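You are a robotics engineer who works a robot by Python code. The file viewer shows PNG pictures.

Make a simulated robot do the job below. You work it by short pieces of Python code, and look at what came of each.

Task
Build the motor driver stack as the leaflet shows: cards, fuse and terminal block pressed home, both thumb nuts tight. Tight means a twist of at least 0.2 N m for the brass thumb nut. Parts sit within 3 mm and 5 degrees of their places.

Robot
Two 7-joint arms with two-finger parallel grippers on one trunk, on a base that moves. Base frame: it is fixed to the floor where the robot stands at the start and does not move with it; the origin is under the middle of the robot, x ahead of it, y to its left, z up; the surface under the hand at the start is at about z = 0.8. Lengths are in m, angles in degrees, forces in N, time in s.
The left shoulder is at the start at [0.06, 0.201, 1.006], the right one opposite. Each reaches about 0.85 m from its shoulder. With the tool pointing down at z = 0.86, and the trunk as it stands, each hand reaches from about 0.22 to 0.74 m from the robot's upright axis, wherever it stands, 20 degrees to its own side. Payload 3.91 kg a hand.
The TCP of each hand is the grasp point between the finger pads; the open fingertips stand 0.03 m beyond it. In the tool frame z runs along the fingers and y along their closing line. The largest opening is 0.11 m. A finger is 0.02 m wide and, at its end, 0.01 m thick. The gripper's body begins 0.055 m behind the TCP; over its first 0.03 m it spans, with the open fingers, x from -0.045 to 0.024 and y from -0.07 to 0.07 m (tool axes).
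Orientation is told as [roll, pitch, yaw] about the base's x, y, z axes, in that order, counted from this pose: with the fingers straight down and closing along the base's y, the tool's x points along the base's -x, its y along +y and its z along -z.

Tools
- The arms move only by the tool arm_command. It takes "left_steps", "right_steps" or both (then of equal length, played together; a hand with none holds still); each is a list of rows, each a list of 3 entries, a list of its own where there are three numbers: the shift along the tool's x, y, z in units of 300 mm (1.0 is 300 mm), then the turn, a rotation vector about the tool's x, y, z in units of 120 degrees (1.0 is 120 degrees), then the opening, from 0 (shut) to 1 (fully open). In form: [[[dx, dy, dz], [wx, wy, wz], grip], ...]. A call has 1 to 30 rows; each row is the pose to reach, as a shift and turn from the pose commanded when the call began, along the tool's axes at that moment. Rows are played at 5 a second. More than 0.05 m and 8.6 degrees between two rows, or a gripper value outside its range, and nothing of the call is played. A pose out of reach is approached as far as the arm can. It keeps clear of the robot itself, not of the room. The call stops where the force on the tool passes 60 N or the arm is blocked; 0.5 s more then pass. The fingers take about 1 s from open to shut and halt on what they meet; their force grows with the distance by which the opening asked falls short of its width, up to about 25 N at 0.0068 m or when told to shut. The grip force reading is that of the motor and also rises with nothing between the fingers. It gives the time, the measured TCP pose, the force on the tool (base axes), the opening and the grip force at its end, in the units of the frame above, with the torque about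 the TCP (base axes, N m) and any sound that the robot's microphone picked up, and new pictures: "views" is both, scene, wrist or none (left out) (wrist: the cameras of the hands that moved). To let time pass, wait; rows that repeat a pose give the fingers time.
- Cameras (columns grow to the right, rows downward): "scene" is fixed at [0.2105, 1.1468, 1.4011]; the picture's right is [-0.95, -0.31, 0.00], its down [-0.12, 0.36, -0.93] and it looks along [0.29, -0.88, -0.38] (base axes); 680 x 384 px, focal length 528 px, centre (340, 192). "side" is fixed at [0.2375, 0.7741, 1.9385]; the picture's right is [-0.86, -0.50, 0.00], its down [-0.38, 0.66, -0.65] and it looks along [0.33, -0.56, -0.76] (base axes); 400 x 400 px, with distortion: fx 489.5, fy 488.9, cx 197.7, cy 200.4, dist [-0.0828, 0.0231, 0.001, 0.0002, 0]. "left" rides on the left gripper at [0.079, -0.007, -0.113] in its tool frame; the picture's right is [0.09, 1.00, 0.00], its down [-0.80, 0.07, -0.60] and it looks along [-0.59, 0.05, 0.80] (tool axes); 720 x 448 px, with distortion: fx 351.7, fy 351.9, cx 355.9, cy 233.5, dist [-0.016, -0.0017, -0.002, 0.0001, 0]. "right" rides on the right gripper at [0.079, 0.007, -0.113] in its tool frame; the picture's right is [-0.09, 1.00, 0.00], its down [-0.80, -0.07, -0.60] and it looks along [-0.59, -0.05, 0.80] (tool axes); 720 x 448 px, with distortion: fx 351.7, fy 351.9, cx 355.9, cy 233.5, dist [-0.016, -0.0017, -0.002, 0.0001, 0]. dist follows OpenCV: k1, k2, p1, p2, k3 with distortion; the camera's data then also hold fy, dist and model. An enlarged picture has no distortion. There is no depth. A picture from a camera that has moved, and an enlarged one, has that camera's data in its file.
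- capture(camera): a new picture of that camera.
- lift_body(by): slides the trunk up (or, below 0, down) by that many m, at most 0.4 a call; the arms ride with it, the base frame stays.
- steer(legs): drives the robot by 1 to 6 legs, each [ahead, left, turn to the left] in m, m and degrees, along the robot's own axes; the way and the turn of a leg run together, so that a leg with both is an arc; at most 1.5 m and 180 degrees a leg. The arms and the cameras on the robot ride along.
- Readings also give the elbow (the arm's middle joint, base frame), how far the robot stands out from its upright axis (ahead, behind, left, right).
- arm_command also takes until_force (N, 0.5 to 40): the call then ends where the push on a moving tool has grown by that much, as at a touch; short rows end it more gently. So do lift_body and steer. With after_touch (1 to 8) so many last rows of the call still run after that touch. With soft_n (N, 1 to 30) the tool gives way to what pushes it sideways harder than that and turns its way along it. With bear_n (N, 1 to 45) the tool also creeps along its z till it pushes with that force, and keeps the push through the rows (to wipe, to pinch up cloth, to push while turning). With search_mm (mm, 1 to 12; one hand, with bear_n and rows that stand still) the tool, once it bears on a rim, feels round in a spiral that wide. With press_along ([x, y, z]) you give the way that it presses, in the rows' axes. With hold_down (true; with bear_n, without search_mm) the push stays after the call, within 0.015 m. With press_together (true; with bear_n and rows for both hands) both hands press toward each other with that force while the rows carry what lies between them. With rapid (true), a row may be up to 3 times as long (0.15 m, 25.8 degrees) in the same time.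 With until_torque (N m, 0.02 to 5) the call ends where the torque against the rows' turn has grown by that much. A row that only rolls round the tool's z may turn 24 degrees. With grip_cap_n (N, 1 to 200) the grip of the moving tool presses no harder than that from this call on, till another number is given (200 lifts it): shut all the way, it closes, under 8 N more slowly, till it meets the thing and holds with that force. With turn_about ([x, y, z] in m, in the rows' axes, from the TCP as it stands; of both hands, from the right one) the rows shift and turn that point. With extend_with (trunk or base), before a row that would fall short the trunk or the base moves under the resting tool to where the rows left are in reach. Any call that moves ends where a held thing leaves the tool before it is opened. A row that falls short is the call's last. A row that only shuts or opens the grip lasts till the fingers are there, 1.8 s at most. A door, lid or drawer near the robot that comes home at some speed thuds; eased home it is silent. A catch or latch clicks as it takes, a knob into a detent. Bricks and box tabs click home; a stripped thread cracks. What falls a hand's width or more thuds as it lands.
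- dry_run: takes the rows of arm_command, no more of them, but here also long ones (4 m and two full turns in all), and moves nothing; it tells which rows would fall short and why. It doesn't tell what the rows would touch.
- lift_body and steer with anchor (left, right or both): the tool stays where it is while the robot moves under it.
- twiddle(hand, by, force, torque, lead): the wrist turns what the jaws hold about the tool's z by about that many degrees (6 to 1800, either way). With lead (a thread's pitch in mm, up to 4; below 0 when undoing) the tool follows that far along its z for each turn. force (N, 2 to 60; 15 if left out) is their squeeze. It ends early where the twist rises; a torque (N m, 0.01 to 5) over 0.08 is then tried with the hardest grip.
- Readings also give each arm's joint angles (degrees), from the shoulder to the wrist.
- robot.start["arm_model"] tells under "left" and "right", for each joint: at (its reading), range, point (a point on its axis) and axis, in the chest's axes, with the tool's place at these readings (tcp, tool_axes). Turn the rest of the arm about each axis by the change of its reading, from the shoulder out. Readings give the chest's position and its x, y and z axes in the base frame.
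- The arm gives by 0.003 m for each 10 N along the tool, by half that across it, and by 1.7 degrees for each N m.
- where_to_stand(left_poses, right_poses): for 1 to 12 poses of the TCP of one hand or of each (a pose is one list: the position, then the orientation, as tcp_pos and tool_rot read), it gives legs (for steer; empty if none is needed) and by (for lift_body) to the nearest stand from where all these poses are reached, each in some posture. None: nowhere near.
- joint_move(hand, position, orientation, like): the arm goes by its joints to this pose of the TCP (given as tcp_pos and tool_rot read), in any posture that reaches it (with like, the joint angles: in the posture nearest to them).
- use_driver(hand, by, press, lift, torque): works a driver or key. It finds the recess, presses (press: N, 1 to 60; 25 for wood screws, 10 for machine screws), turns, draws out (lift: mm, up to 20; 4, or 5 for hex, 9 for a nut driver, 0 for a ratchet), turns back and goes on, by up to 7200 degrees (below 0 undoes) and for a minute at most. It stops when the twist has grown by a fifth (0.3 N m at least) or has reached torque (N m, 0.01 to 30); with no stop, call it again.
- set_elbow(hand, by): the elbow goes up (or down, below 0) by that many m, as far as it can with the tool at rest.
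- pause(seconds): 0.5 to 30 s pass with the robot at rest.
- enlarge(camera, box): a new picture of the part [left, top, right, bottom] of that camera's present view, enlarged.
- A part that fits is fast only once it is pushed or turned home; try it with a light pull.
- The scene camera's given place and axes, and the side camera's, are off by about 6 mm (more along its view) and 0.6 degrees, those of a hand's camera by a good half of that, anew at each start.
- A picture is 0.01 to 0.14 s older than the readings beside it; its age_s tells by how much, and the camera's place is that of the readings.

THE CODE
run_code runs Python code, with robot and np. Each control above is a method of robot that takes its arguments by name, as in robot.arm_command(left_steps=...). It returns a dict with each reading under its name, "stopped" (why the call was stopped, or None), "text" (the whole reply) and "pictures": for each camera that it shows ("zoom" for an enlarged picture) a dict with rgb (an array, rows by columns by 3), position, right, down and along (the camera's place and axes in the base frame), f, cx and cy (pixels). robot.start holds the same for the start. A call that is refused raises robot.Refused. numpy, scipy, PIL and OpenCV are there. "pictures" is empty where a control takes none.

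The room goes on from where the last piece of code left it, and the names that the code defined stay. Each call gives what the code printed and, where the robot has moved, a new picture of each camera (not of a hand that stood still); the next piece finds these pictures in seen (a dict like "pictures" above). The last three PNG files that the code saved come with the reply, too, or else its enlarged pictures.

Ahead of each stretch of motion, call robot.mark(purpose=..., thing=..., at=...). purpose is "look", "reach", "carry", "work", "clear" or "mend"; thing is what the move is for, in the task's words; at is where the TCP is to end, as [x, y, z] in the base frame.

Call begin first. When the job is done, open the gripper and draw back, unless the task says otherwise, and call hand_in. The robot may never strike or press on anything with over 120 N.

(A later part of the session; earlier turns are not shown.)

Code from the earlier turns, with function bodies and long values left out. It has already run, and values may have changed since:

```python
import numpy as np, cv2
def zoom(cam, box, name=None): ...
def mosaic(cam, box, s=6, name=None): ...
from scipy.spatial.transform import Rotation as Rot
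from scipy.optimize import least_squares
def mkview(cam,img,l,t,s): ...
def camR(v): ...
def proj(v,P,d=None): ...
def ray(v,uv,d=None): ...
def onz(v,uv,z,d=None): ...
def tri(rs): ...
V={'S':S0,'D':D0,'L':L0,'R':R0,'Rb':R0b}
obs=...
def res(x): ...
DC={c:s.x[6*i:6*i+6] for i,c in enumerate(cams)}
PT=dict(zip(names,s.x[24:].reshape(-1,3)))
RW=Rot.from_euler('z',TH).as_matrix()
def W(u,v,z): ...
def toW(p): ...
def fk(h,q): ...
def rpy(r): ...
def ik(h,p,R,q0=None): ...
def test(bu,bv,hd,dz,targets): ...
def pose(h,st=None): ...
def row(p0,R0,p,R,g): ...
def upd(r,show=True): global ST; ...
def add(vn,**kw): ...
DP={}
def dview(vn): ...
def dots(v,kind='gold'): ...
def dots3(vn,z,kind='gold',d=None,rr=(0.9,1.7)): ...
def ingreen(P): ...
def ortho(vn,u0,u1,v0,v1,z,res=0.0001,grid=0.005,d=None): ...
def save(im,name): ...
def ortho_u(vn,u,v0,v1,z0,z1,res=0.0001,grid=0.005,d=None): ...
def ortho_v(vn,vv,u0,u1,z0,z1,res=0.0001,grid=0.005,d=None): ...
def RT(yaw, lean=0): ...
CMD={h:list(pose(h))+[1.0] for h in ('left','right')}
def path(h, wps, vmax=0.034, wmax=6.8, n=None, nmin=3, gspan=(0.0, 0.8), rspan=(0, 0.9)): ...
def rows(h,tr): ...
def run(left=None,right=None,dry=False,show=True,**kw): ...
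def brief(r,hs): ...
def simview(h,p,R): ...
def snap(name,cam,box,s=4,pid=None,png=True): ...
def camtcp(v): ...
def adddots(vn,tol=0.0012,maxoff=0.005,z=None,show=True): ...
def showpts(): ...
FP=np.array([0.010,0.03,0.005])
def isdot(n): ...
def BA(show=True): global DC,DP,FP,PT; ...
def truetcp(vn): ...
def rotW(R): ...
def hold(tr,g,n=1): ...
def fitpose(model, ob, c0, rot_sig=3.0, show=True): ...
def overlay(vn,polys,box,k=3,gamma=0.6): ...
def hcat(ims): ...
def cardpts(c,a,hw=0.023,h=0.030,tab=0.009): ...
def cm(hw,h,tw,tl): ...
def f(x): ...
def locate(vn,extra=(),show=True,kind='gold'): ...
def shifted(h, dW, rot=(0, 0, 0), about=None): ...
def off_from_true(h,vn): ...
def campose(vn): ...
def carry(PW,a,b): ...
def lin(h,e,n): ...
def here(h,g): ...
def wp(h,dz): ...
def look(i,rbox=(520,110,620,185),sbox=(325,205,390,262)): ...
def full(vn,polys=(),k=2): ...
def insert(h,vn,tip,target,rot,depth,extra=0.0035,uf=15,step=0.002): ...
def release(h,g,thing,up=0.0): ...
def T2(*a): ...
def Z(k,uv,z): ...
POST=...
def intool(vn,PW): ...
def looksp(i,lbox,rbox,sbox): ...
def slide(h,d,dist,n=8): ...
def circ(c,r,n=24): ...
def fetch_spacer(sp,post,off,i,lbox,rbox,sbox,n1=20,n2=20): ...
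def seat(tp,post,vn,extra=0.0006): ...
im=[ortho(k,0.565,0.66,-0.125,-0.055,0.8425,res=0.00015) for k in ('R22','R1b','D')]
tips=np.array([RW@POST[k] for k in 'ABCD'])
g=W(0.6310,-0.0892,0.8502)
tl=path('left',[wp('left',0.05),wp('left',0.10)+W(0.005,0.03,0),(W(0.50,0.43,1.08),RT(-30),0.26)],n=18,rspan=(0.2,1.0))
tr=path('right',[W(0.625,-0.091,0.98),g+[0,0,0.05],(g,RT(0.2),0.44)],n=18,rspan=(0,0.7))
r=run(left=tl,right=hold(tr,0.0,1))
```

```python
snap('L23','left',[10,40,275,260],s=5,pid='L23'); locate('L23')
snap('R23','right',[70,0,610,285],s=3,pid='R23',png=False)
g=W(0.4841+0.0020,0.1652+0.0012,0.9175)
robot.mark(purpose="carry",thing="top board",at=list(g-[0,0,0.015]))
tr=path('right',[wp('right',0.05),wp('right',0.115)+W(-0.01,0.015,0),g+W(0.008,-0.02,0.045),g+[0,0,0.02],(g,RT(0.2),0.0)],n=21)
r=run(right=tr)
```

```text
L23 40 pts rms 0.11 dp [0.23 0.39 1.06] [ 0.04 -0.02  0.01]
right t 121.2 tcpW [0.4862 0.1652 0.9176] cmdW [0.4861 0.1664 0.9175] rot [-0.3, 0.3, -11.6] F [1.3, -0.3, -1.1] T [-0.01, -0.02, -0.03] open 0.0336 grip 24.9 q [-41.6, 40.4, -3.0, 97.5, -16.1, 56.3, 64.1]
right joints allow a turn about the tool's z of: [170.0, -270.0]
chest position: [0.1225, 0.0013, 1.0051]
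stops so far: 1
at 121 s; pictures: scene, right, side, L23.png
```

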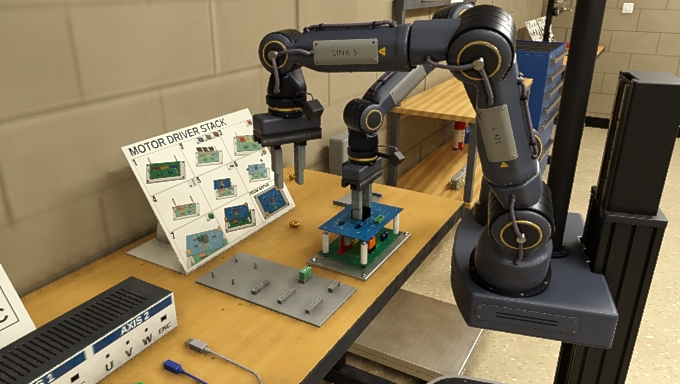

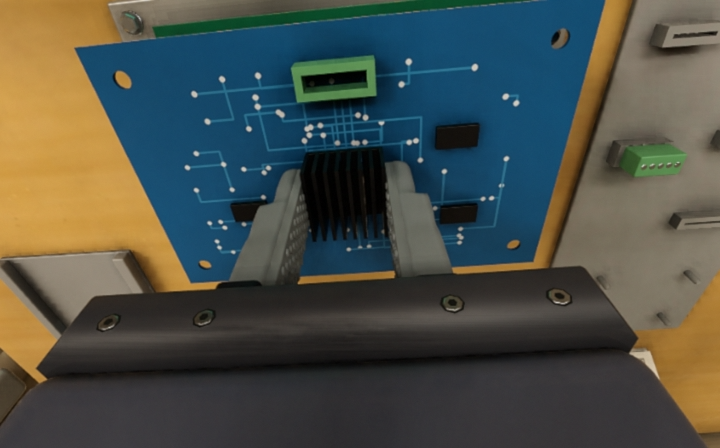

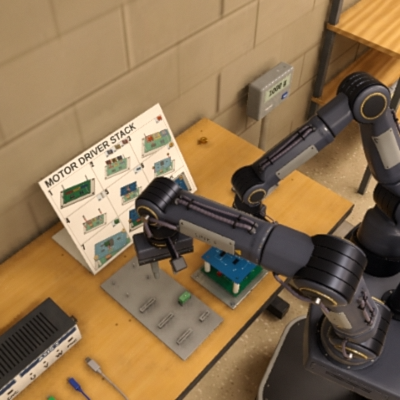

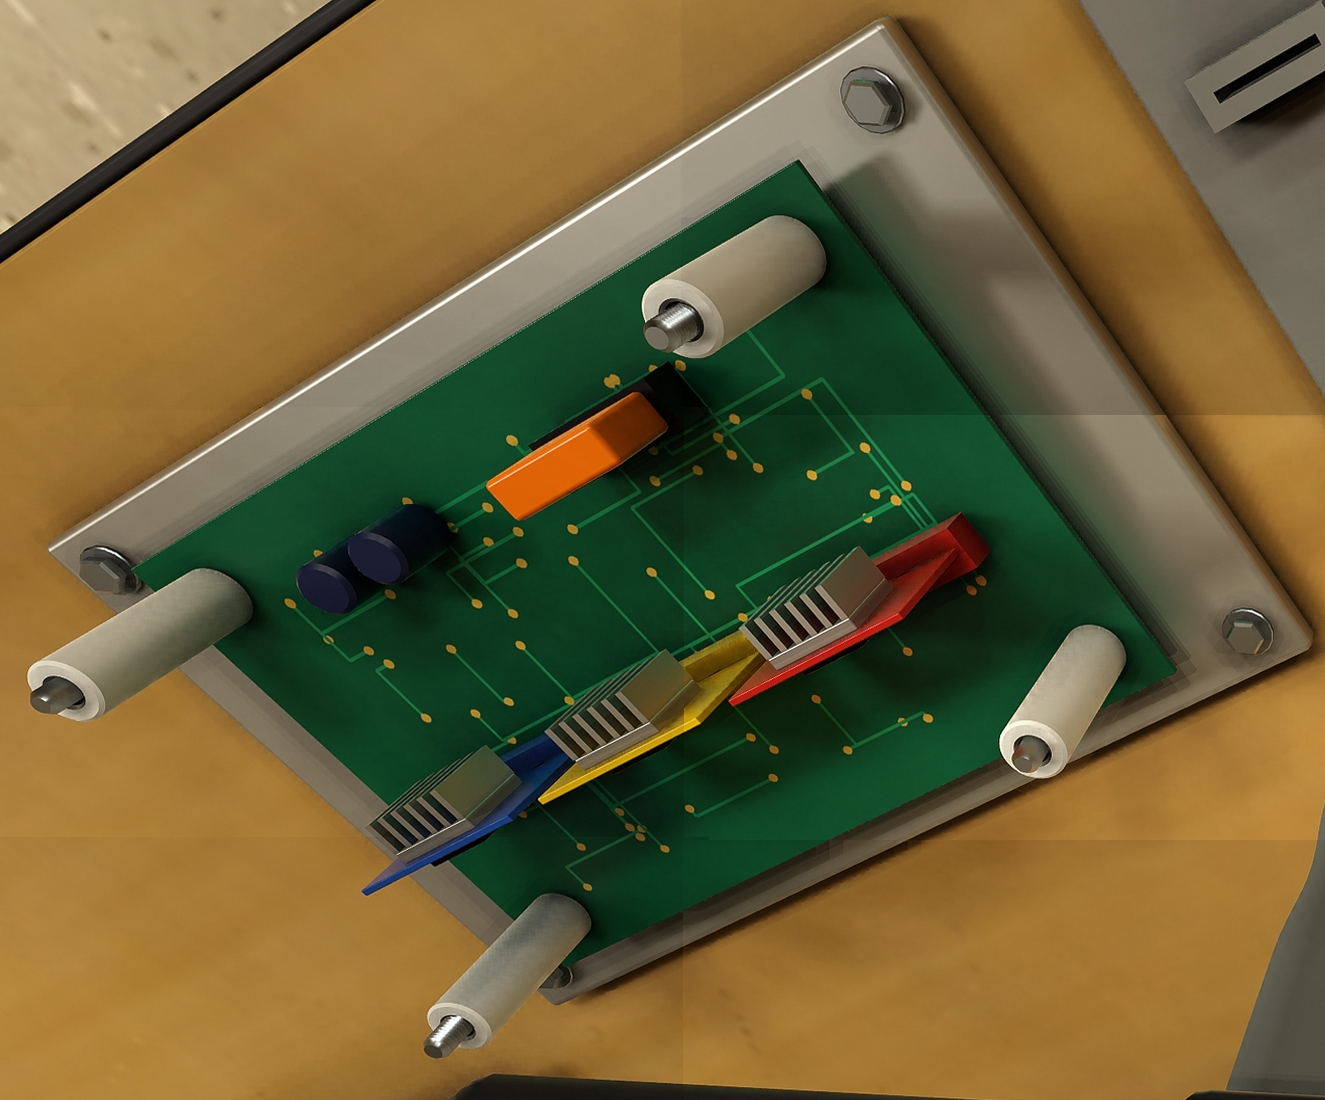

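```python
snap('L24','left',[10,40,275,260],s=5,pid='L24')
snap('S24','scene',[310,195,412,275],s=6,pid='S',png=False); V['S24']['cx']+=0.4; V['S24']['cy']+=1.3
save(full('S24',k=2),'o24.png')
snap('R24','right',[70,0,610,285],s=3,pid='R24')
def track(a,b,uv,hw=35,sr=25):
    A=cv2.cvtColor(V[a]['rgb'],cv2.COLOR_RGB2GRAY); B=cv2.cvtColor(V[b]['rgb'],cv2.COLOR_RGB2GRAY)
    x,y=int(uv[0]),int(uv[1]); T=A[max(y-hw,0):y+hw,max(x-hw,0):x+hw]; x0,y0=max(x-hw-sr,0),max(y-hw-sr,0)
    m=cv2.matchTemplate(B[y0:y+hw+sr,x0:x+hw+sr],T,cv2.TM_CCOEFF_NORMED); j,i=np.unravel_index(m.argmax(),m.shape)
    sub=lambda a,b,c:(a-c)/(2*(a-2*b+c))
    di=sub(*m[j,i-1:i+2]) if 0<i<m.shape[1]-1 else 0; dj=sub(*m[j-1:j+2,i]) if 0<j<m.shape[0]-1 else 0
    return np.array([uv[0]+x0+i+di-max(x-hw,0),uv[1]+y0+j+dj-max(y-hw,0)]),m.max()
for uv in [(868,102),(1245,632),(1222,110),(800,165),(105,572),(1170,672)]: print(uv,track('L23','L24',uv))
```

```text
(868, 102) (array([865.7174, 102.8996]), np.float32(0.96503055))
(1245, 632) (array([1242.5902,  632.4565]), np.float32(0.82145065))
(1222, 110) (array([1218.9988,  110.8558]), np.float32(0.99224174))
(800, 165) (array([797.6836, 165.9177]), np.float32(0.9922787))
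(105, 572) (array([103.0477, 572.0544]), np.float32(0.652387))
(1170, 672) (array([1167.091 ,  672.8398]), np.float32(0.9606661))
at 121 s; pictures: L24.png, o24.png, R24.png
```

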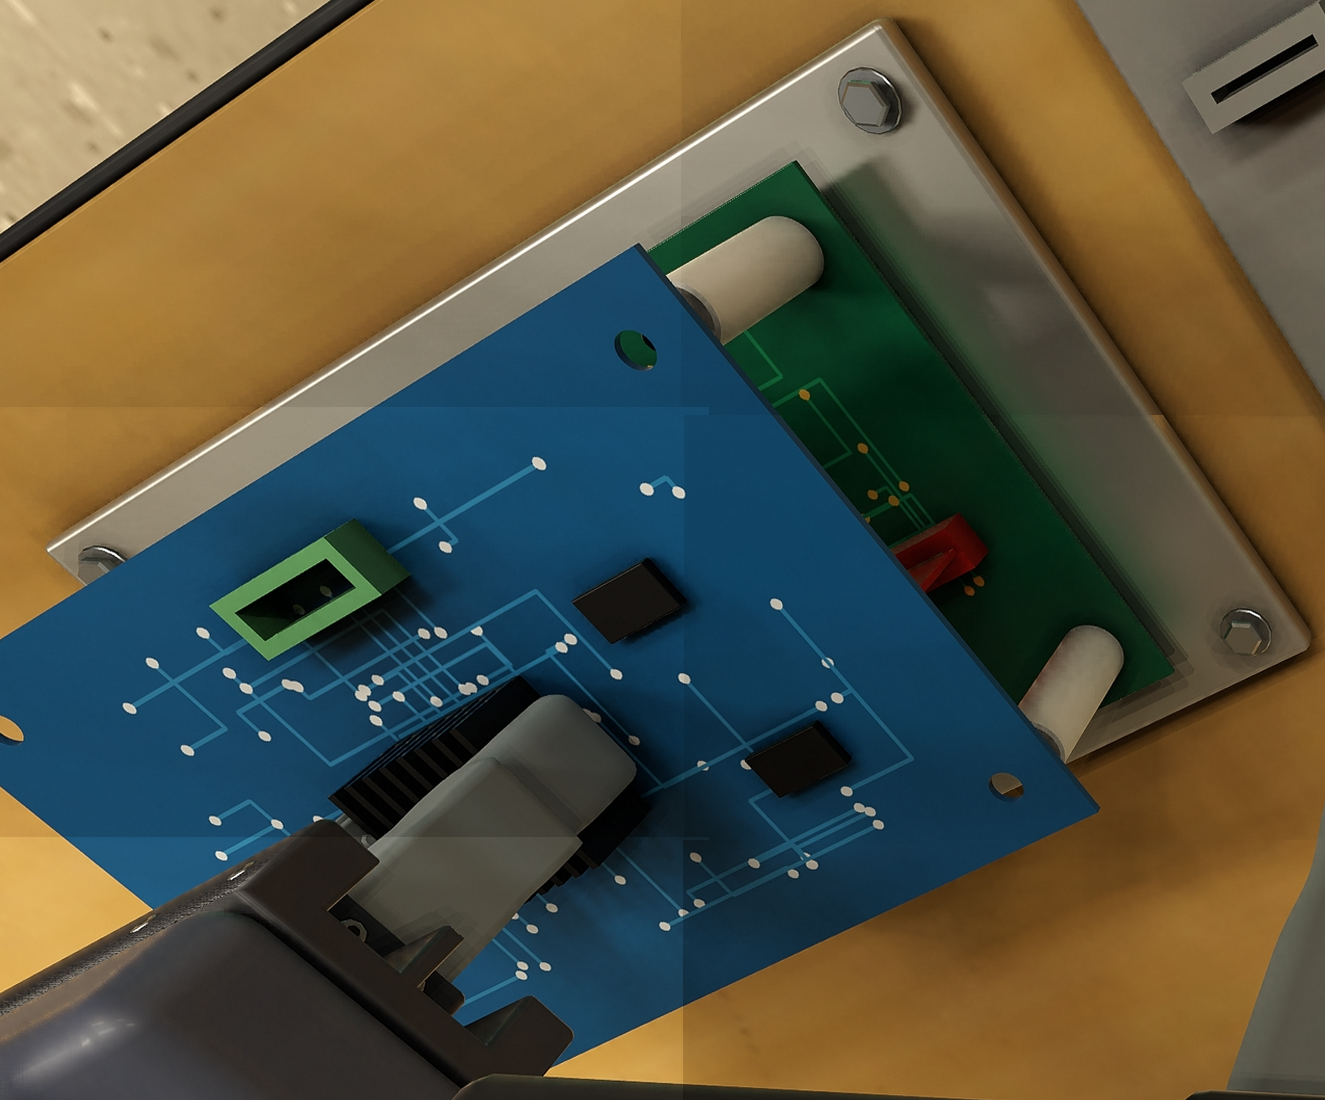

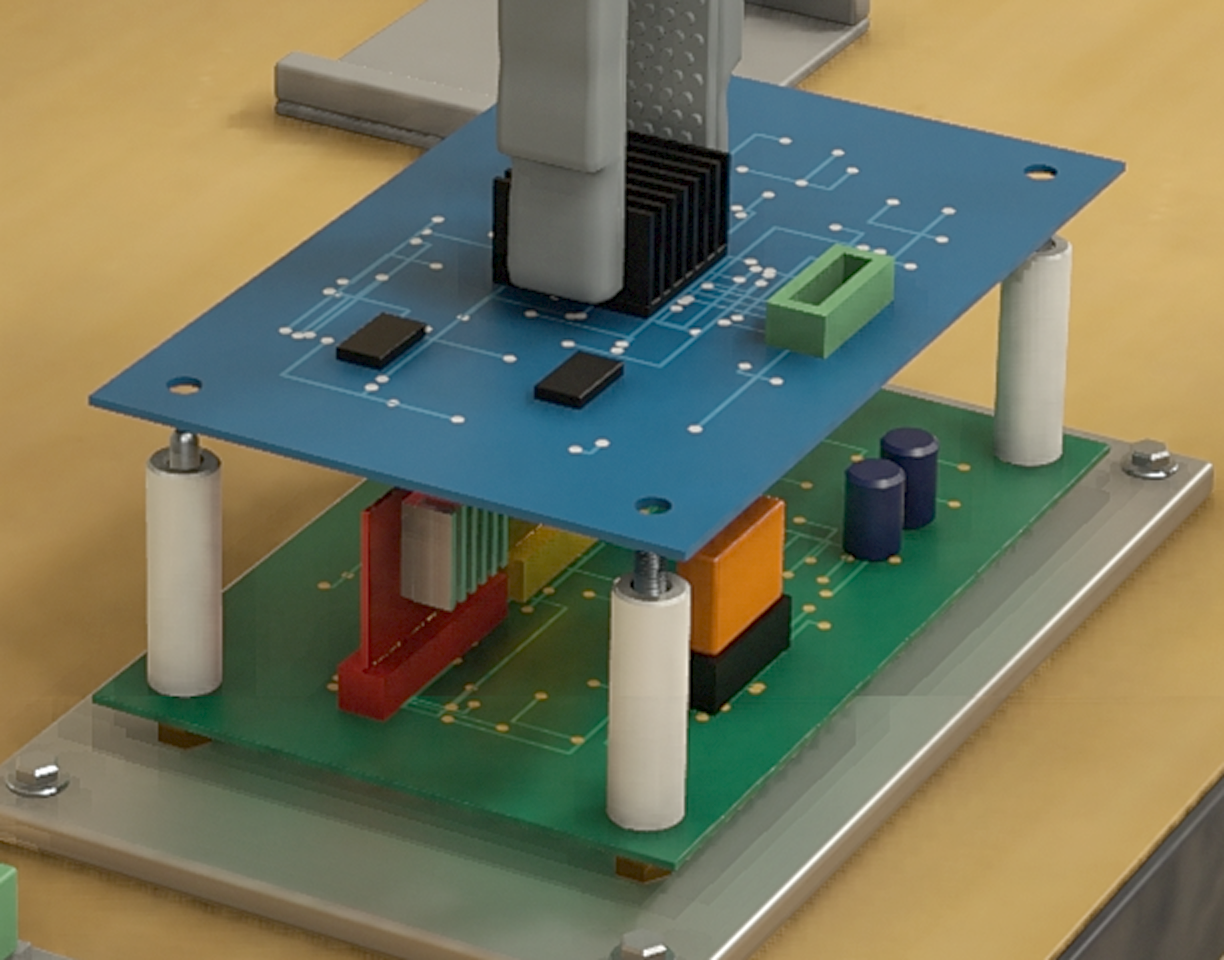

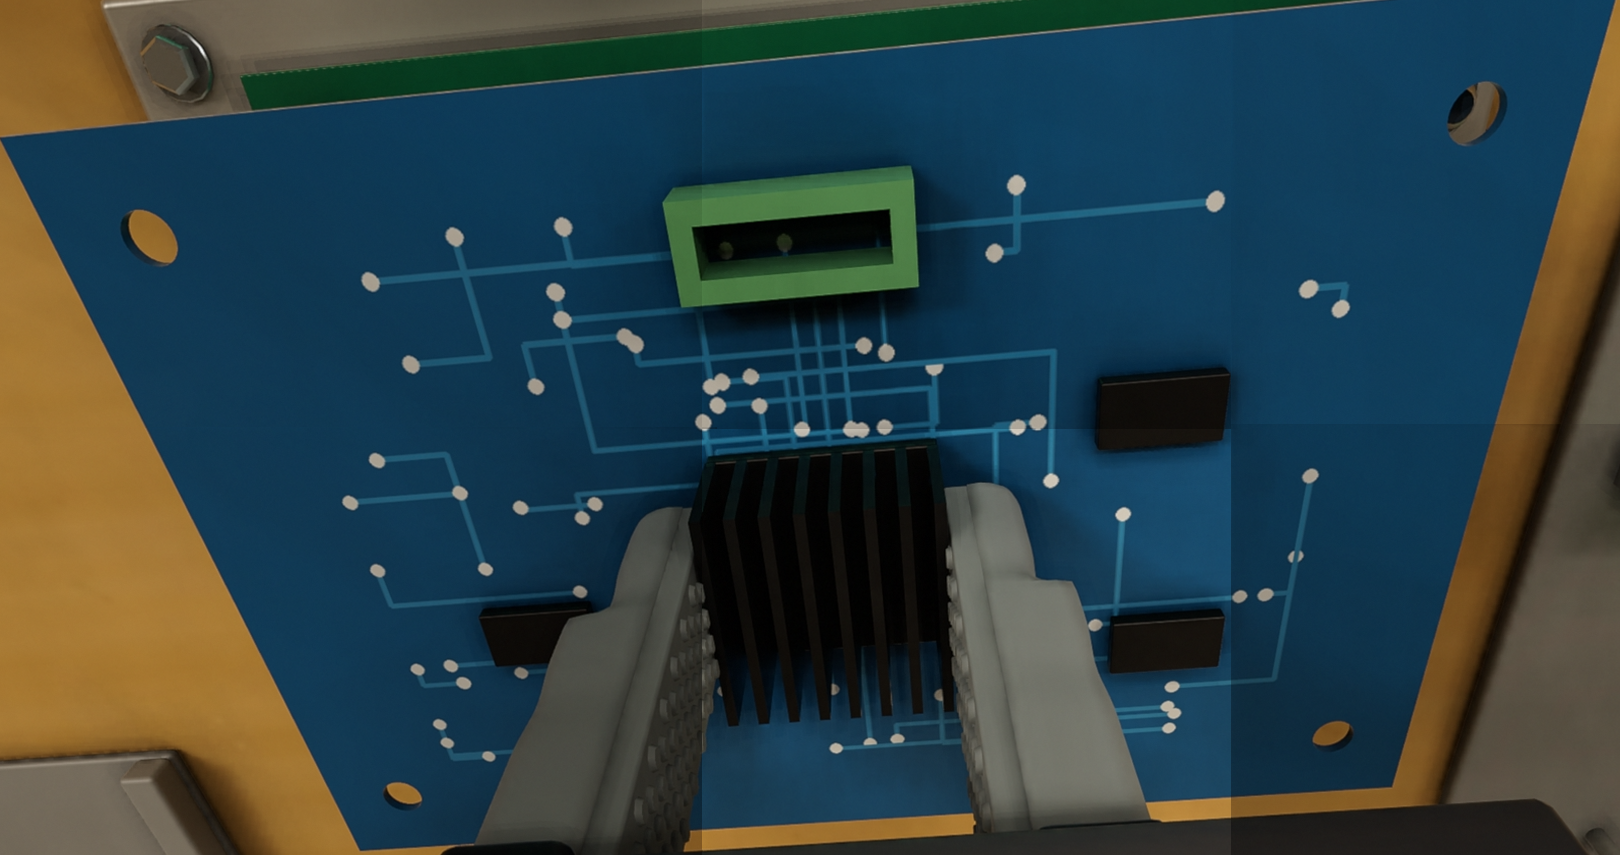

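```python
def relocate(ref,vn,pts,show=True):
    P=[];U=[]
    for uv,z in pts:
        u2,q=track(ref,vn,uv,sr=30)
        if q>0.8: P.append(onz(V[ref],uv,z,dview(ref))); U.append(u2)
    P=np.array(P);U=np.array(U); v=V[vn]; dc=DC[v['cam']]
    c0,R0=campose(ref)
    def f(d):
        R=camR(v); c=v['position']+R@(dc+d)[:3]; Rn=R@Rot.from_rotvec((dc+d)[3:]).as_matrix()
        return np.r_[((proj(v,P,dc+d)-U)/0.4).ravel(),(c-c0)/0.001,Rot.from_matrix(R0.T@Rn).as_rotvec()/np.radians(0.05)]
    s=least_squares(f,np.zeros(6),x_scale=1e-3); DP[v['pid']]=s.x
    if show: print(vn,len(P),'rms',np.sqrt(np.mean((s.fun[:-6]*0.4)**2)).round(2),'moved',toW(campose(vn)[0]-c0)*1000)
LREF=[((868,102),0.81),((1245,632),0.81),((1222,110),0.816),((800,165),0.82),((1170,672),0.82),((60,545),0.806),((1300,640),0.806),((880,30),0.806)]
relocate('L23','L24',LREF)
hu,hv=0.0492,0.08495
TB={'A':(hu,hv,0),'B':(hu,-hv,0),'C':(-hu,hv,0),'D':(-hu,-hv,0)}
cR,aR=fitpose(TB,[('R24','A',(1331.5,735.5),1),('R24','B',(403,796.5),1),('R24','C',(1477,114),1),('R24','D',(149.5,237.5),1)],[0.484,0.165,0.883])
RR=Rot.from_rotvec(np.radians(aR)).as_matrix()
def onplane(vn,uv,c,R,z=0):
    o,w=ray(V[vn],uv,dview(vn)); o=(toW(o)-c)@R; w=toW(w)@R
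    return o+w*(z-o[2])/w[2]
wd=[]
for x,y,a,C in dots(V['R24'],'white'):
    m=onplane('R24',(x,y),cR,RR)
    e=np.sqrt(np.linalg.eigvalsh(C))
    if abs(m[0])<0.055 and abs(m[1])<0.075 and 60<a<330 and e[1]/e[0]<1.45: wd.append(m)
wd=np.array(wd); print(len(wd))
for i,m in enumerate(wd): TB['w%d'%i]=tuple(m)
def boardobs(vn,c,R,tol=0.0012):
    M=np.array([onplane(vn,(x,y),c,R) for x,y,a,C in dots(V[vn],'white')]); UV=[(x,y) for x,y,a,C in dots(V[vn],'white')]
    best=(0,0)
    for m in M:
        for j in np.nonzero(np.linalg.norm(wd-m,axis=1)<0.004)[0]:
            off=wd[j]-m; k=(np.linalg.norm((M+off)[:,None]-wd[None],axis=2).min(1)<0.0006).sum()
            if k>best[0]: best=(k,off)
    dist=np.linalg.norm((M+best[1])[:,None]-wd[None],axis=2)
    return [(vn,'w%d'%dist[i].argmin(),UV[i],0.6) for i in range(len(M)) if dist[i].min()<0.0007]
obL=boardobs('L24',cR,RR); print(len(obL))
cB,aB=fitpose(TB,obL,cR,show=False); print(cB*1000,aB)
obS=[('S24','A',(91.7,192.5),1.5),('S24','C',(326.5,252.7),1.5),('S24','D',(520,85.7),1.5)]
cB,aB=fitpose(TB,obL+obS+[('L24','C',(636,350),1),('L24','A',(1006,786),1)],cR)
RB=Rot.from_rotvec(np.radians(aB)).as_matrix()
for k in 'ABCD': print(k,(cB+RB@np.array(TB[k])-POST[k])*1000)
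for uv in [(693,227),(890,209),(893,263),(701,280),(663,202),(913,181),(918,287),(682,307)]: print(onplane('R24',uv,cR,RR,0.009)*1000)
```

```text
L24 8 rms 0.26 moved [0.1677 0.8528 0.0441]
pose [484.31 165.13 882.97  -0.33   0.29  -0.01] sd [0.07 0.15 0.13 0.18 0.14 0.07] res [-0.5  0.3  0.8  0.4 -0.  -0.1 -0.2 -0.4]
47
28
[484.505  164.1464 880.9921] [-0.2571  0.0159 -0.0126]
pose [484.46 164.62 881.48  -0.18   0.03  -0.01] sd [0.03 0.23 0.25 0.06 0.09 0.03] res [-0.2 -0.1  0.7 -0.4  0.5 -0.5 -0.2  0.  -0.5 -0.2 -0.5 -0.2  0.   0.  -0.5 -0.1  0.3  0.1  0.5  0.5  0.2  0.1 -0.   0.2  0.4  0.  -0.1 -0.   0.4  0.2  0.9
 -0.  -0.2  0.1 -0.5  0.   0.1  0.2 -0.2  0.   0.3  0.1  0.   0.1 -0.2 -0.2 -0.   0.  -0.  -0.  -0.3 -0.4 -0.2 -0.6  1.   0.9  0.7  1.3  0.9  1.1  0.5  0.7
 -1.6  0.1 -0.9  1.5]
A [ 0.2771 -0.6362  8.5878]
B [ 0.4477 -0.6354  6.6177]
C [ 0.2772 -0.619   6.1448]
D [ 0.4477 -0.6182  9.1748]
[-46.3035 -12.2773   9.    ]
[-46.3117  11.9244   9.    ]
[-40.0444  11.8899   9.    ]
[-40.0444 -12.3726   9.    ]
[-49.4024 -15.395    9.    ]
[-49.1771  14.8718   9.    ]
[-36.888   14.8615   9.    ]
[-36.964  -15.3653   9.    ]
at 121 s; pictures: none, as the robot has not moved
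```

```python
snap('R24b','right',[620,10,720,190],s=5,pid='R24')
snap('L24b','left',[235,25,335,145],s=6,pid='L24')
print(proj(V['R24b'],PT['term3'],dview('R24b')),proj(V['L24b'],PT['term3'],dview('L24b')),proj(V['R24'],np.array([PT['gD'],PT['boltD']]),dview('R24')))
save(hcat([ortho(k,0.415,0.43,0.06,0.075,0.8198,res=0.00004,grid=0.002) for k in ('L17w','L15w','R2','R24')]),'o25.png')
```

```text
[218.42   777.0059] [381.8717 592.033 ] [[247.7923  76.6653]
 [178.6108  67.7596]]
at 121 s; pictures: R24b.png, L24b.png, o25.png
```

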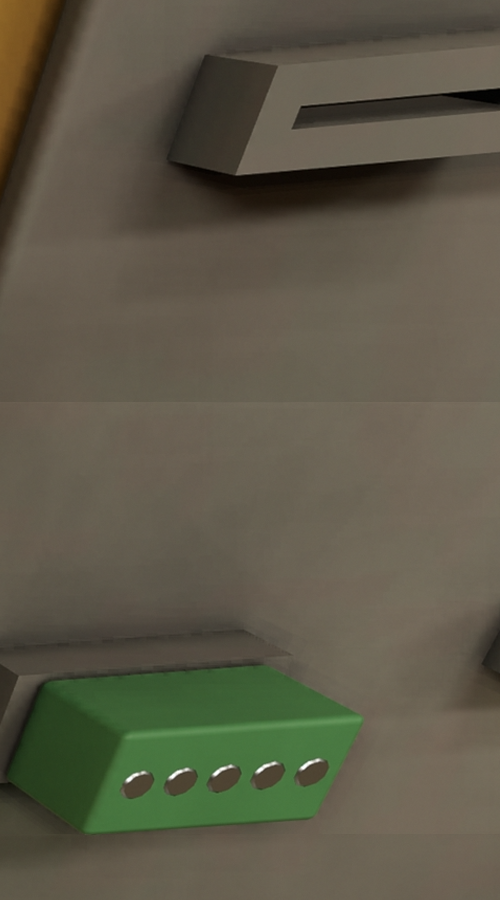

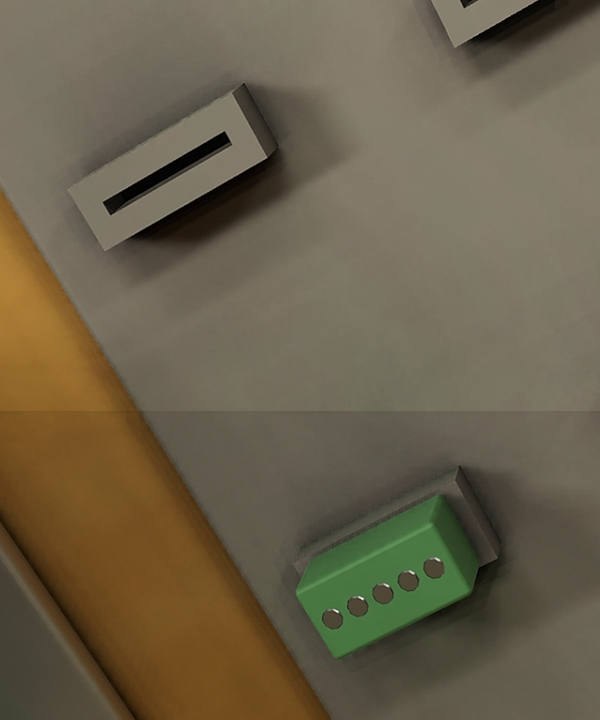

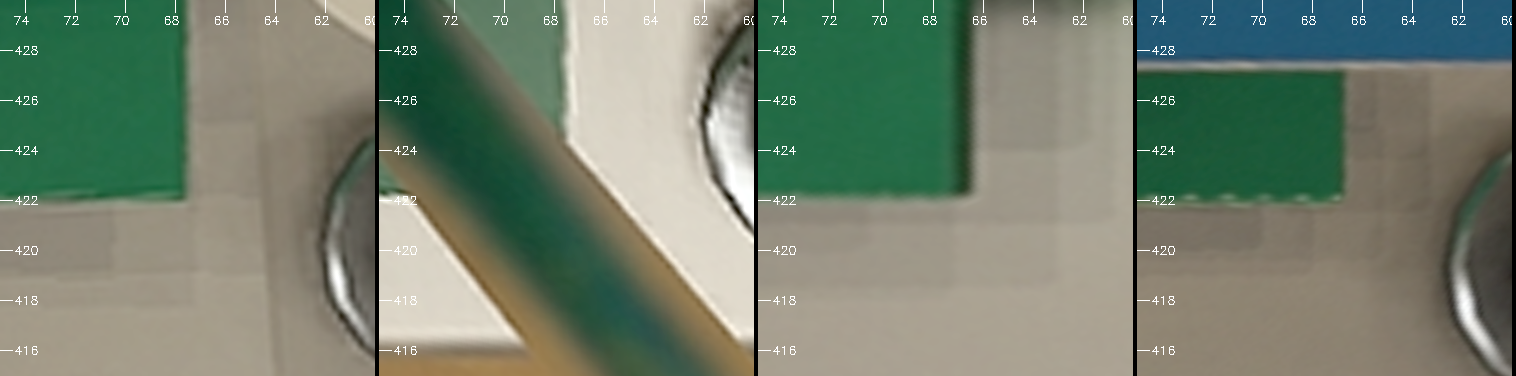

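```python
fixed=[('R24',W(0.4222,0.0675,0.8198),(241,76),0.8),('R24b',PT['term3'],(224.5,778.5),2.0)]
rob=[(tuple(m),proj(V['R24'],RW@(cR+RR@m),dview('R24'))) for m in wd]+[(TB[k],np.array(uv)) for k,uv in [('A',(1331.5,735.5)),('B',(403,796.5)),('C',(1477,114)),('D',(149.5,237.5))]]
RM=np.array([a for a,b in rob]); RU=np.array([b for a,b in rob])
def f(x):
    c=x[:3]/1000; R=Rot.from_rotvec(np.radians(x[3:6])).as_matrix(); d=np.r_[x[6:9]/1000,np.radians(x[9:12])]; sc=1+x[12]/1000
    r=list(((proj(V['R24'],(c+sc*RM@R.T)@RW.T,DC['right']+d)-RU)/0.6).ravel())
    for vn,n,uv,sg in obL: r+=list((proj(V[vn],RW@(c+sc*R@np.array(TB[n])),dview(vn))-uv)/sg)
    for vn,P,uv,sg in fixed: r+=list((proj(V[vn],P,DC['right']+d)-uv)/sg)
    return np.r_[r,x[6:9]/0.8,x[9:12]/0.1,x[12]/1.5]
s=least_squares(f,np.r_[cR*1000,np.zeros(10)]); print(s.x.round(2),np.sqrt(np.diag(np.linalg.inv(s.jac.T@s.jac))).round(2),s.fun[-11:].round(1))
cB=s.x[:3]/1000; aB=s.x[3:6]; DP['R24']=np.r_[s.x[6:9]/1000,np.radians(s.x[9:12])]; RB=Rot.from_rotvec(np.radians(aB)).as_matrix()
for k in 'ABCD': print(k,(cB+RB@np.array(TB[k])-POST[k])*1000)
print(toW(truetcp('R24')[0]),rotW(truetcp('R24')[1]))
```

```text
[484.42 164.81 881.63  -0.2    0.16  -0.01  -0.62  -0.88   1.24  -0.07   0.1    0.08  -0.8 ] [0.04 0.17 0.17 0.05 0.07 0.02 0.27 0.18 0.11 0.06 0.04 0.03 0.92] [-1.6 -0.   1.2  0.  -0.8 -1.1  1.6 -0.7  1.   0.8 -0.5]
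A [ 0.2329 -0.4493  8.6067]
B [ 0.4124 -0.4483  6.686 ]
C [ 0.2333 -0.4365  6.3794]
D [ 0.4128 -0.4355  9.4588]
[0.4878 0.1647 0.917 ] [-0.0697  0.2145  0.0727]
at 121 s; pictures: none, as the robot has not moved
```

```python
ab=cB+off_from_true('right','R24')
tr=[shifted('right',[-0.00032,0.00044,-z],(0.2,-0.16,0),ab) for z in (0.0012,0.0025,0.004,0.006,0.008,0.010,0.012,0.0143)]
r=run(right=tr,until_force=8,views='none')
snap('L25','left',[10,40,275,260],s=5,pid='L25'); relocate('L23','L25',LREF)
ob_=boardobs('L25',cB-[0,0,0.0133],np.eye(3)); print(len(ob_))
cF,aF=fitpose(TB,ob_,cB-[0,0,0.0133],show=False); print(cF*1000,aF)
snap('S25','scene',[310,195,412,275],s=6,pid='S',png=False); save(full('S25',k=2),'o26.png')
```

```text
right t 123.1 tcpW [0.4854 0.1664 0.9043] cmdW [0.4857 0.1667 0.9032] rot [-0.1, 0.0, -11.4] F [0.8, 0.5, 3.3] T [-0.23, 0.2, -0.05] open 0.0336 grip 24.7 q [-41.6, 41.6, -3.4, 98.6, -16.5, 53.8, 64.5]
right joints allow a turn about the tool's z of: [170.0, -270.0]
chest position: [0.1223, 0.0013, 1.0052]
stops so far: 1
L25 8 rms 0.2 moved [0.2809 0.7425 0.152 ]
33
[483.8796 164.2065 867.4618] [-0.2047 -0.2959 -0.04  ]
at 123 s; pictures: scene, right, side, L25.png, o26.png
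```

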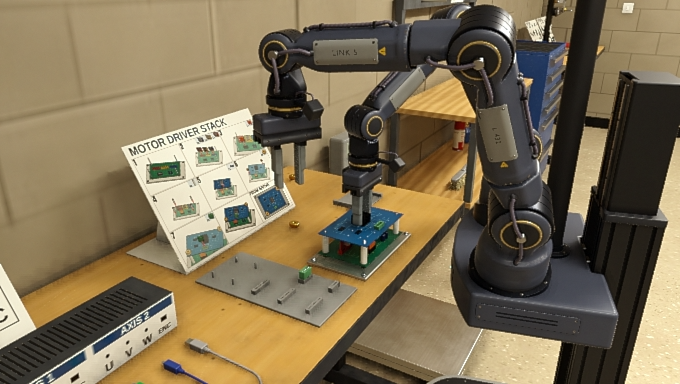

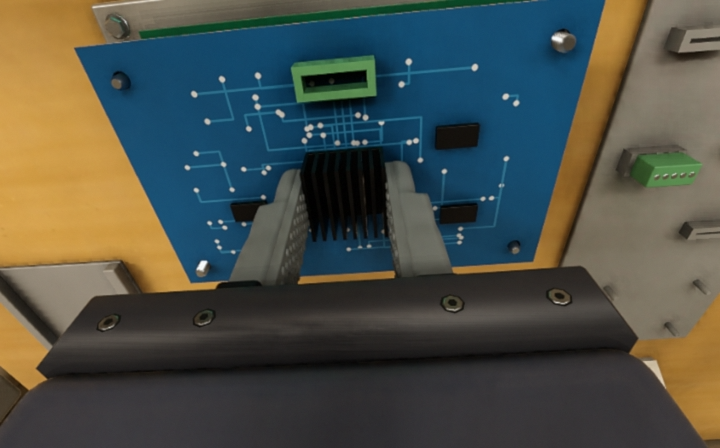

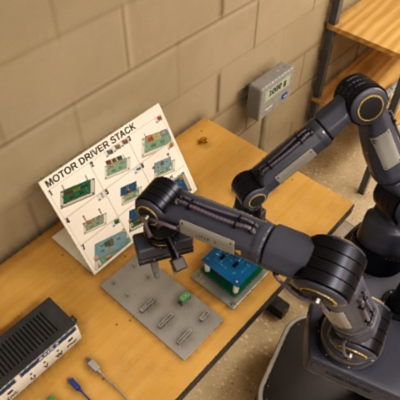

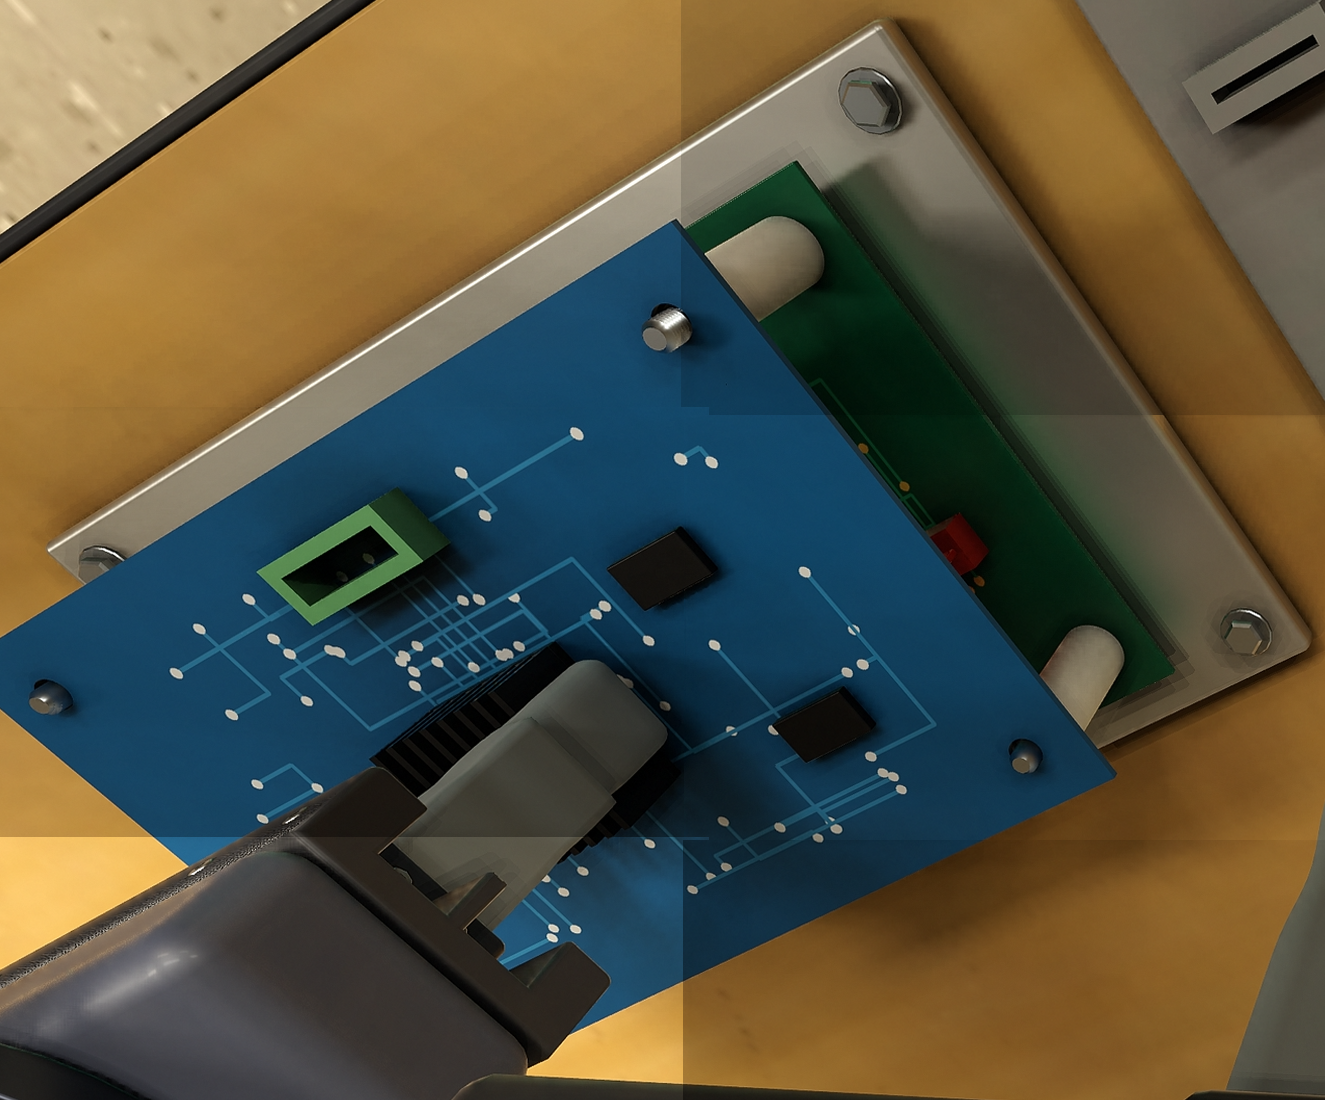

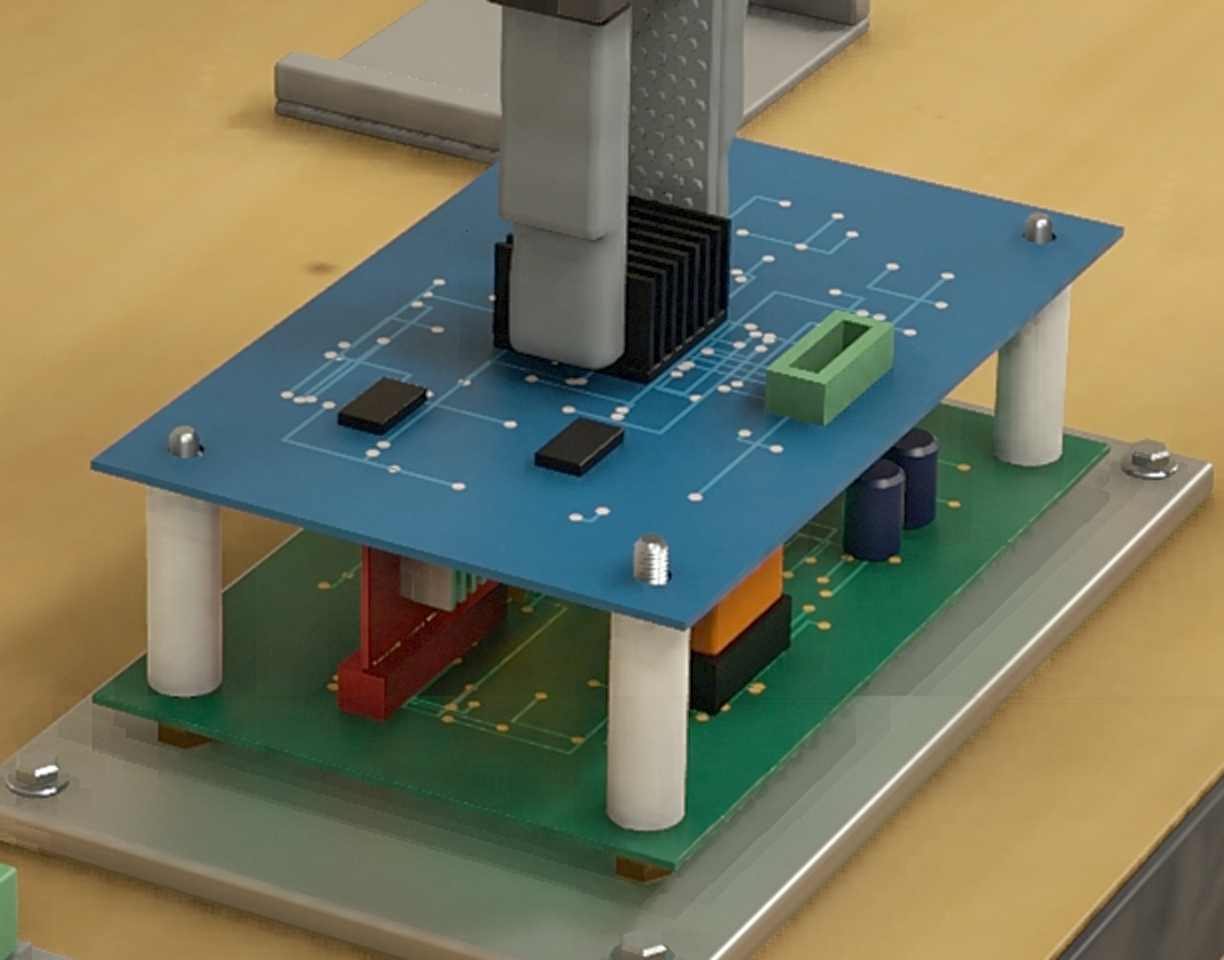

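```python
r=release('right',0.42,'top board',0.0008); print(r['right_opening'])
g=W(0.6900,0.1465,0.8335)
robot.mark(purpose="reach",thing="thumb nut",at=list(g))
tr=path('right',[wp('right',0.035),wp('right',0.055)+W(0.02,0,0),g+W(-0.03,0,0.115),g+[0,0,0.06],(g+[0,0,0.017],RT(0.2),0.36)],n=16,gspan=(0.4,0.9))
r=run(right=tr,views='none')
snap('R26','right',[280,105,410,215],s=6,pid='R26')
snap('S26','scene',[272,195,318,236],s=6,pid='S',png=False); V['S26']['cx']+=0.4; V['S26']['cy']+=1.3
save(full('S26',k=3),'o27.png')
print(toW(truetcp('R26')[0]),rotW(truetcp('R26')[1]))
```

```text
0.0464
right t 127.9 tcpW [0.6883 0.1447 0.8492] cmdW [0.69   0.1465 0.8505] rot [-0.3, 0.2, -11.5] F [0.8, 0.3, 0.2] T [0.0, -0.02, 0.02] open 0.0407 grip 0.1 q [-22.1, 61.2, -5.5, 63.4, -16.0, 63.4, 41.8]
right joints allow a turn about the tool's z of: [160.0, -230.0]
chest position: [0.1229, 0.0012, 1.0051]
stops so far: 1
[0.6912 0.146  0.8494] [-0.1926  0.1722 -0.0371]
at 128 s; pictures: scene, right, side, R26.png, o27.png
```

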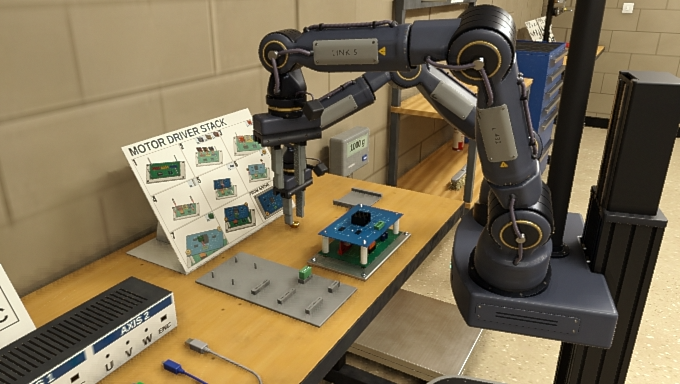

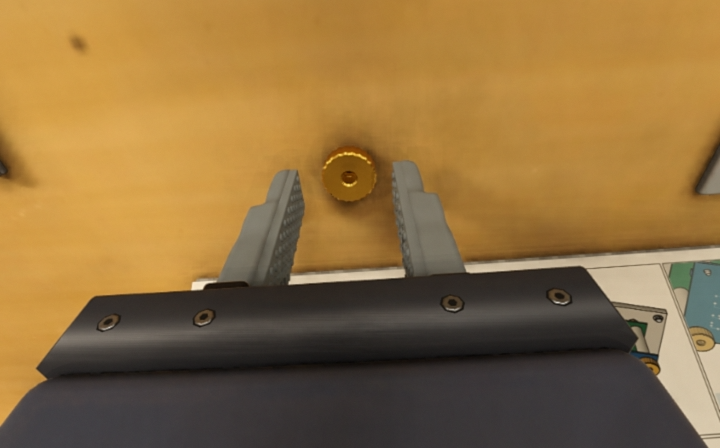

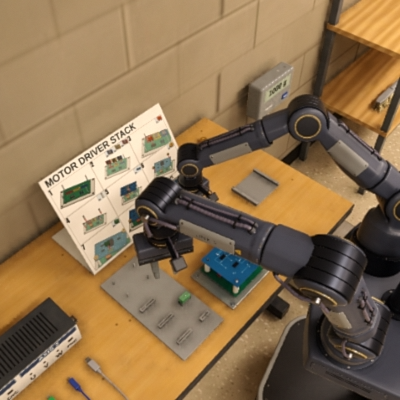

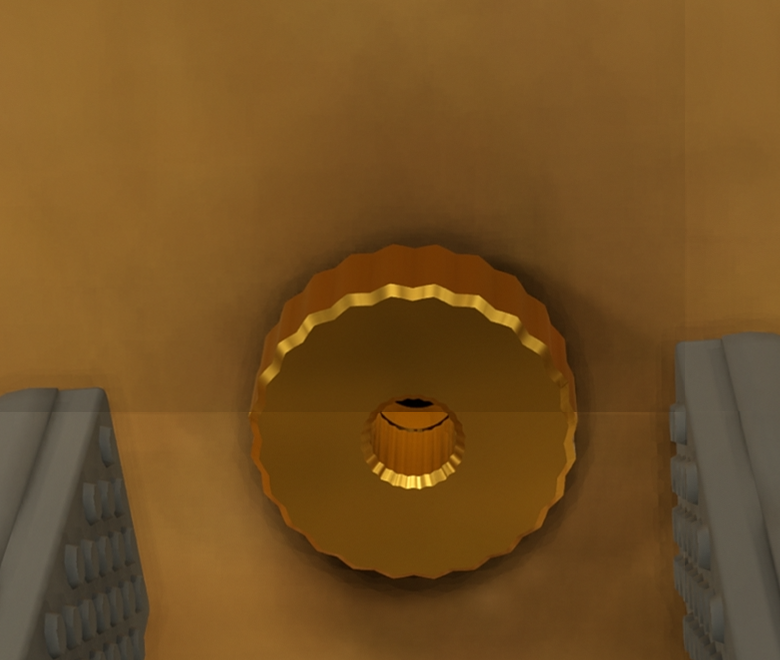

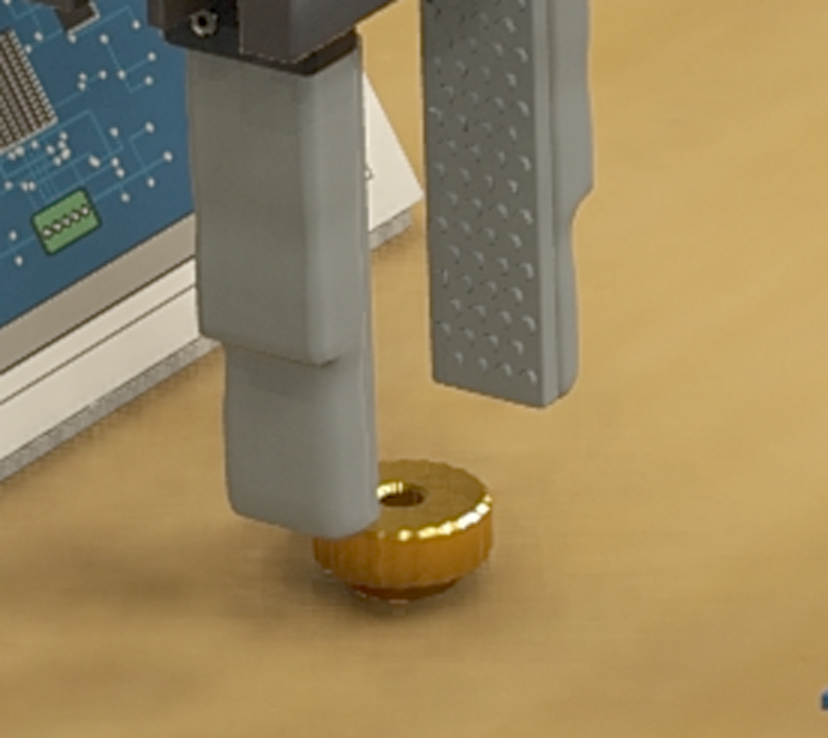

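```python
def nut_in_tool(vr,uvr,vs,uvs,pads,half):
    p,R=truetcp(vr)
    def f(x):
        n=x[:3]/1000; t=x[3:6]/1000; r=list((proj(V[vr],p+R@n,dview(vr))-uvr)/1.5)
        r+=list((proj(V[vs],p+t+R@n,dview(vs))-uvs)/0.7)
        for (sx,sy),uv in pads: r+=list((proj(V[vs],p+t+R@np.array([sx*0.0105,sy*half,FP[1]]),dview(vs))-uv)/0.7)
        return np.r_[r,x[3:6]/1.5]
    s=least_squares(f,[0,0,35,0,0,0]); print(s.x.round(2),s.fun.round(1)); return s.x[:3]/1000
n=nut_in_tool('R26',(414,443),'S26',(133,164.3),[((-1,-1),(144,126.7)),((1,-1),(181.3,135))],0.0213)
print(intool('R26',Z('R26',(414,443),0.8127))*1000)
print('dia',np.linalg.norm(Z('R26',(249,425),0.812)-Z('R26',(578,420),0.812)))
```

```text
[ 0.25  0.81 36.95 -0.51 -0.96  1.08] [ 0.3  0.7  1.8  0.9 -3.1 -1.6  1.1  0.9 -0.3 -0.6  0.7]
[ 0.4867  0.7932 36.6864]
dia 0.025857882524884575
at 128 s; pictures: none, as the robot has not moved
```

```python
e=shifted('right',[-0.00035,0.0008,-0.0163])
r=run(right=hold(path('right',[e],n=4),0.0,1),views='none')
snap('R27','right',[280,105,410,235],s=6,pid='R27',png=False)
if 0.022<r['right_opening']<0.027:
    # nut bottom is 33.2 mm under the TCP; hover 3 mm over the tip
    g=W(0.4350-0.0012,0.2502+0.0016,0.8751+0.003+0.0332+0.0005)
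    robot.mark(purpose="carry",thing="thumb nut",at=list(g-[0,0,0.004]))
    tr=path('right',[wp('right',0.05),wp('right',0.115)+W(-0.02,0.012,0),g+W(0.02,-0.004,0.035),g+[0,0,0.016],(g,RT(0.2),0.0)],n=19)
    r=run(right=tr,views='none')
    snap('R28w','right',[60,60,420,290],s=3,pid='R28',png=False)
    snap('R28','right',[280,105,410,235],s=6,pid='R28')
    snap('L28','left',[10,40,275,260],s=5,pid='L28'); relocate('L23','L28',LREF)
    snap('S28','scene',[345,218,385,258],s=6,pid='S',png=False); V['S28']['cx']+=0.4; V['S28']['cy']+=1.3
    save(full('S28',k=3),'o28.png')
```

```text
right t 129.6 tcpW [0.6881 0.1445 0.8344] cmdW [0.6896 0.1473 0.8342] rot [-0.3, 0.2, -11.4] F [0.0, -0.8, -0.1] T [-0.01, 0.01, 0.01] open 0.0242 grip 25.1 q [-21.8, 62.5, -5.7, 64.0, -16.1, 61.4, 42.0]
right joints allow a turn about the tool's z of: [160.0, -230.0]
chest position: [0.123, 0.0012, 1.0051]
stops so far: 1
right t 134.2 tcpW [0.4341 0.251  0.9115] cmdW [0.4338 0.2518 0.9118] rot [-0.3, 0.2, -11.4] F [-0.2, -0.1, -1.2] T [-0.01, 0.01, -0.01] open 0.0245 grip 25.5 q [-51.0, 50.0, -1.3, 87.6, -13.7, 59.1, 73.2]
right joints allow a turn about the tool's z of: [150.0, -280.0]
chest position: [0.1224, 0.0015, 1.0054]
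stops so far: 1
L28 6 rms 0.11 moved [ 0.0608  0.5368 -0.0158]
at 134 s; pictures: scene, right, side, R28.png, L28.png, o28.png
```

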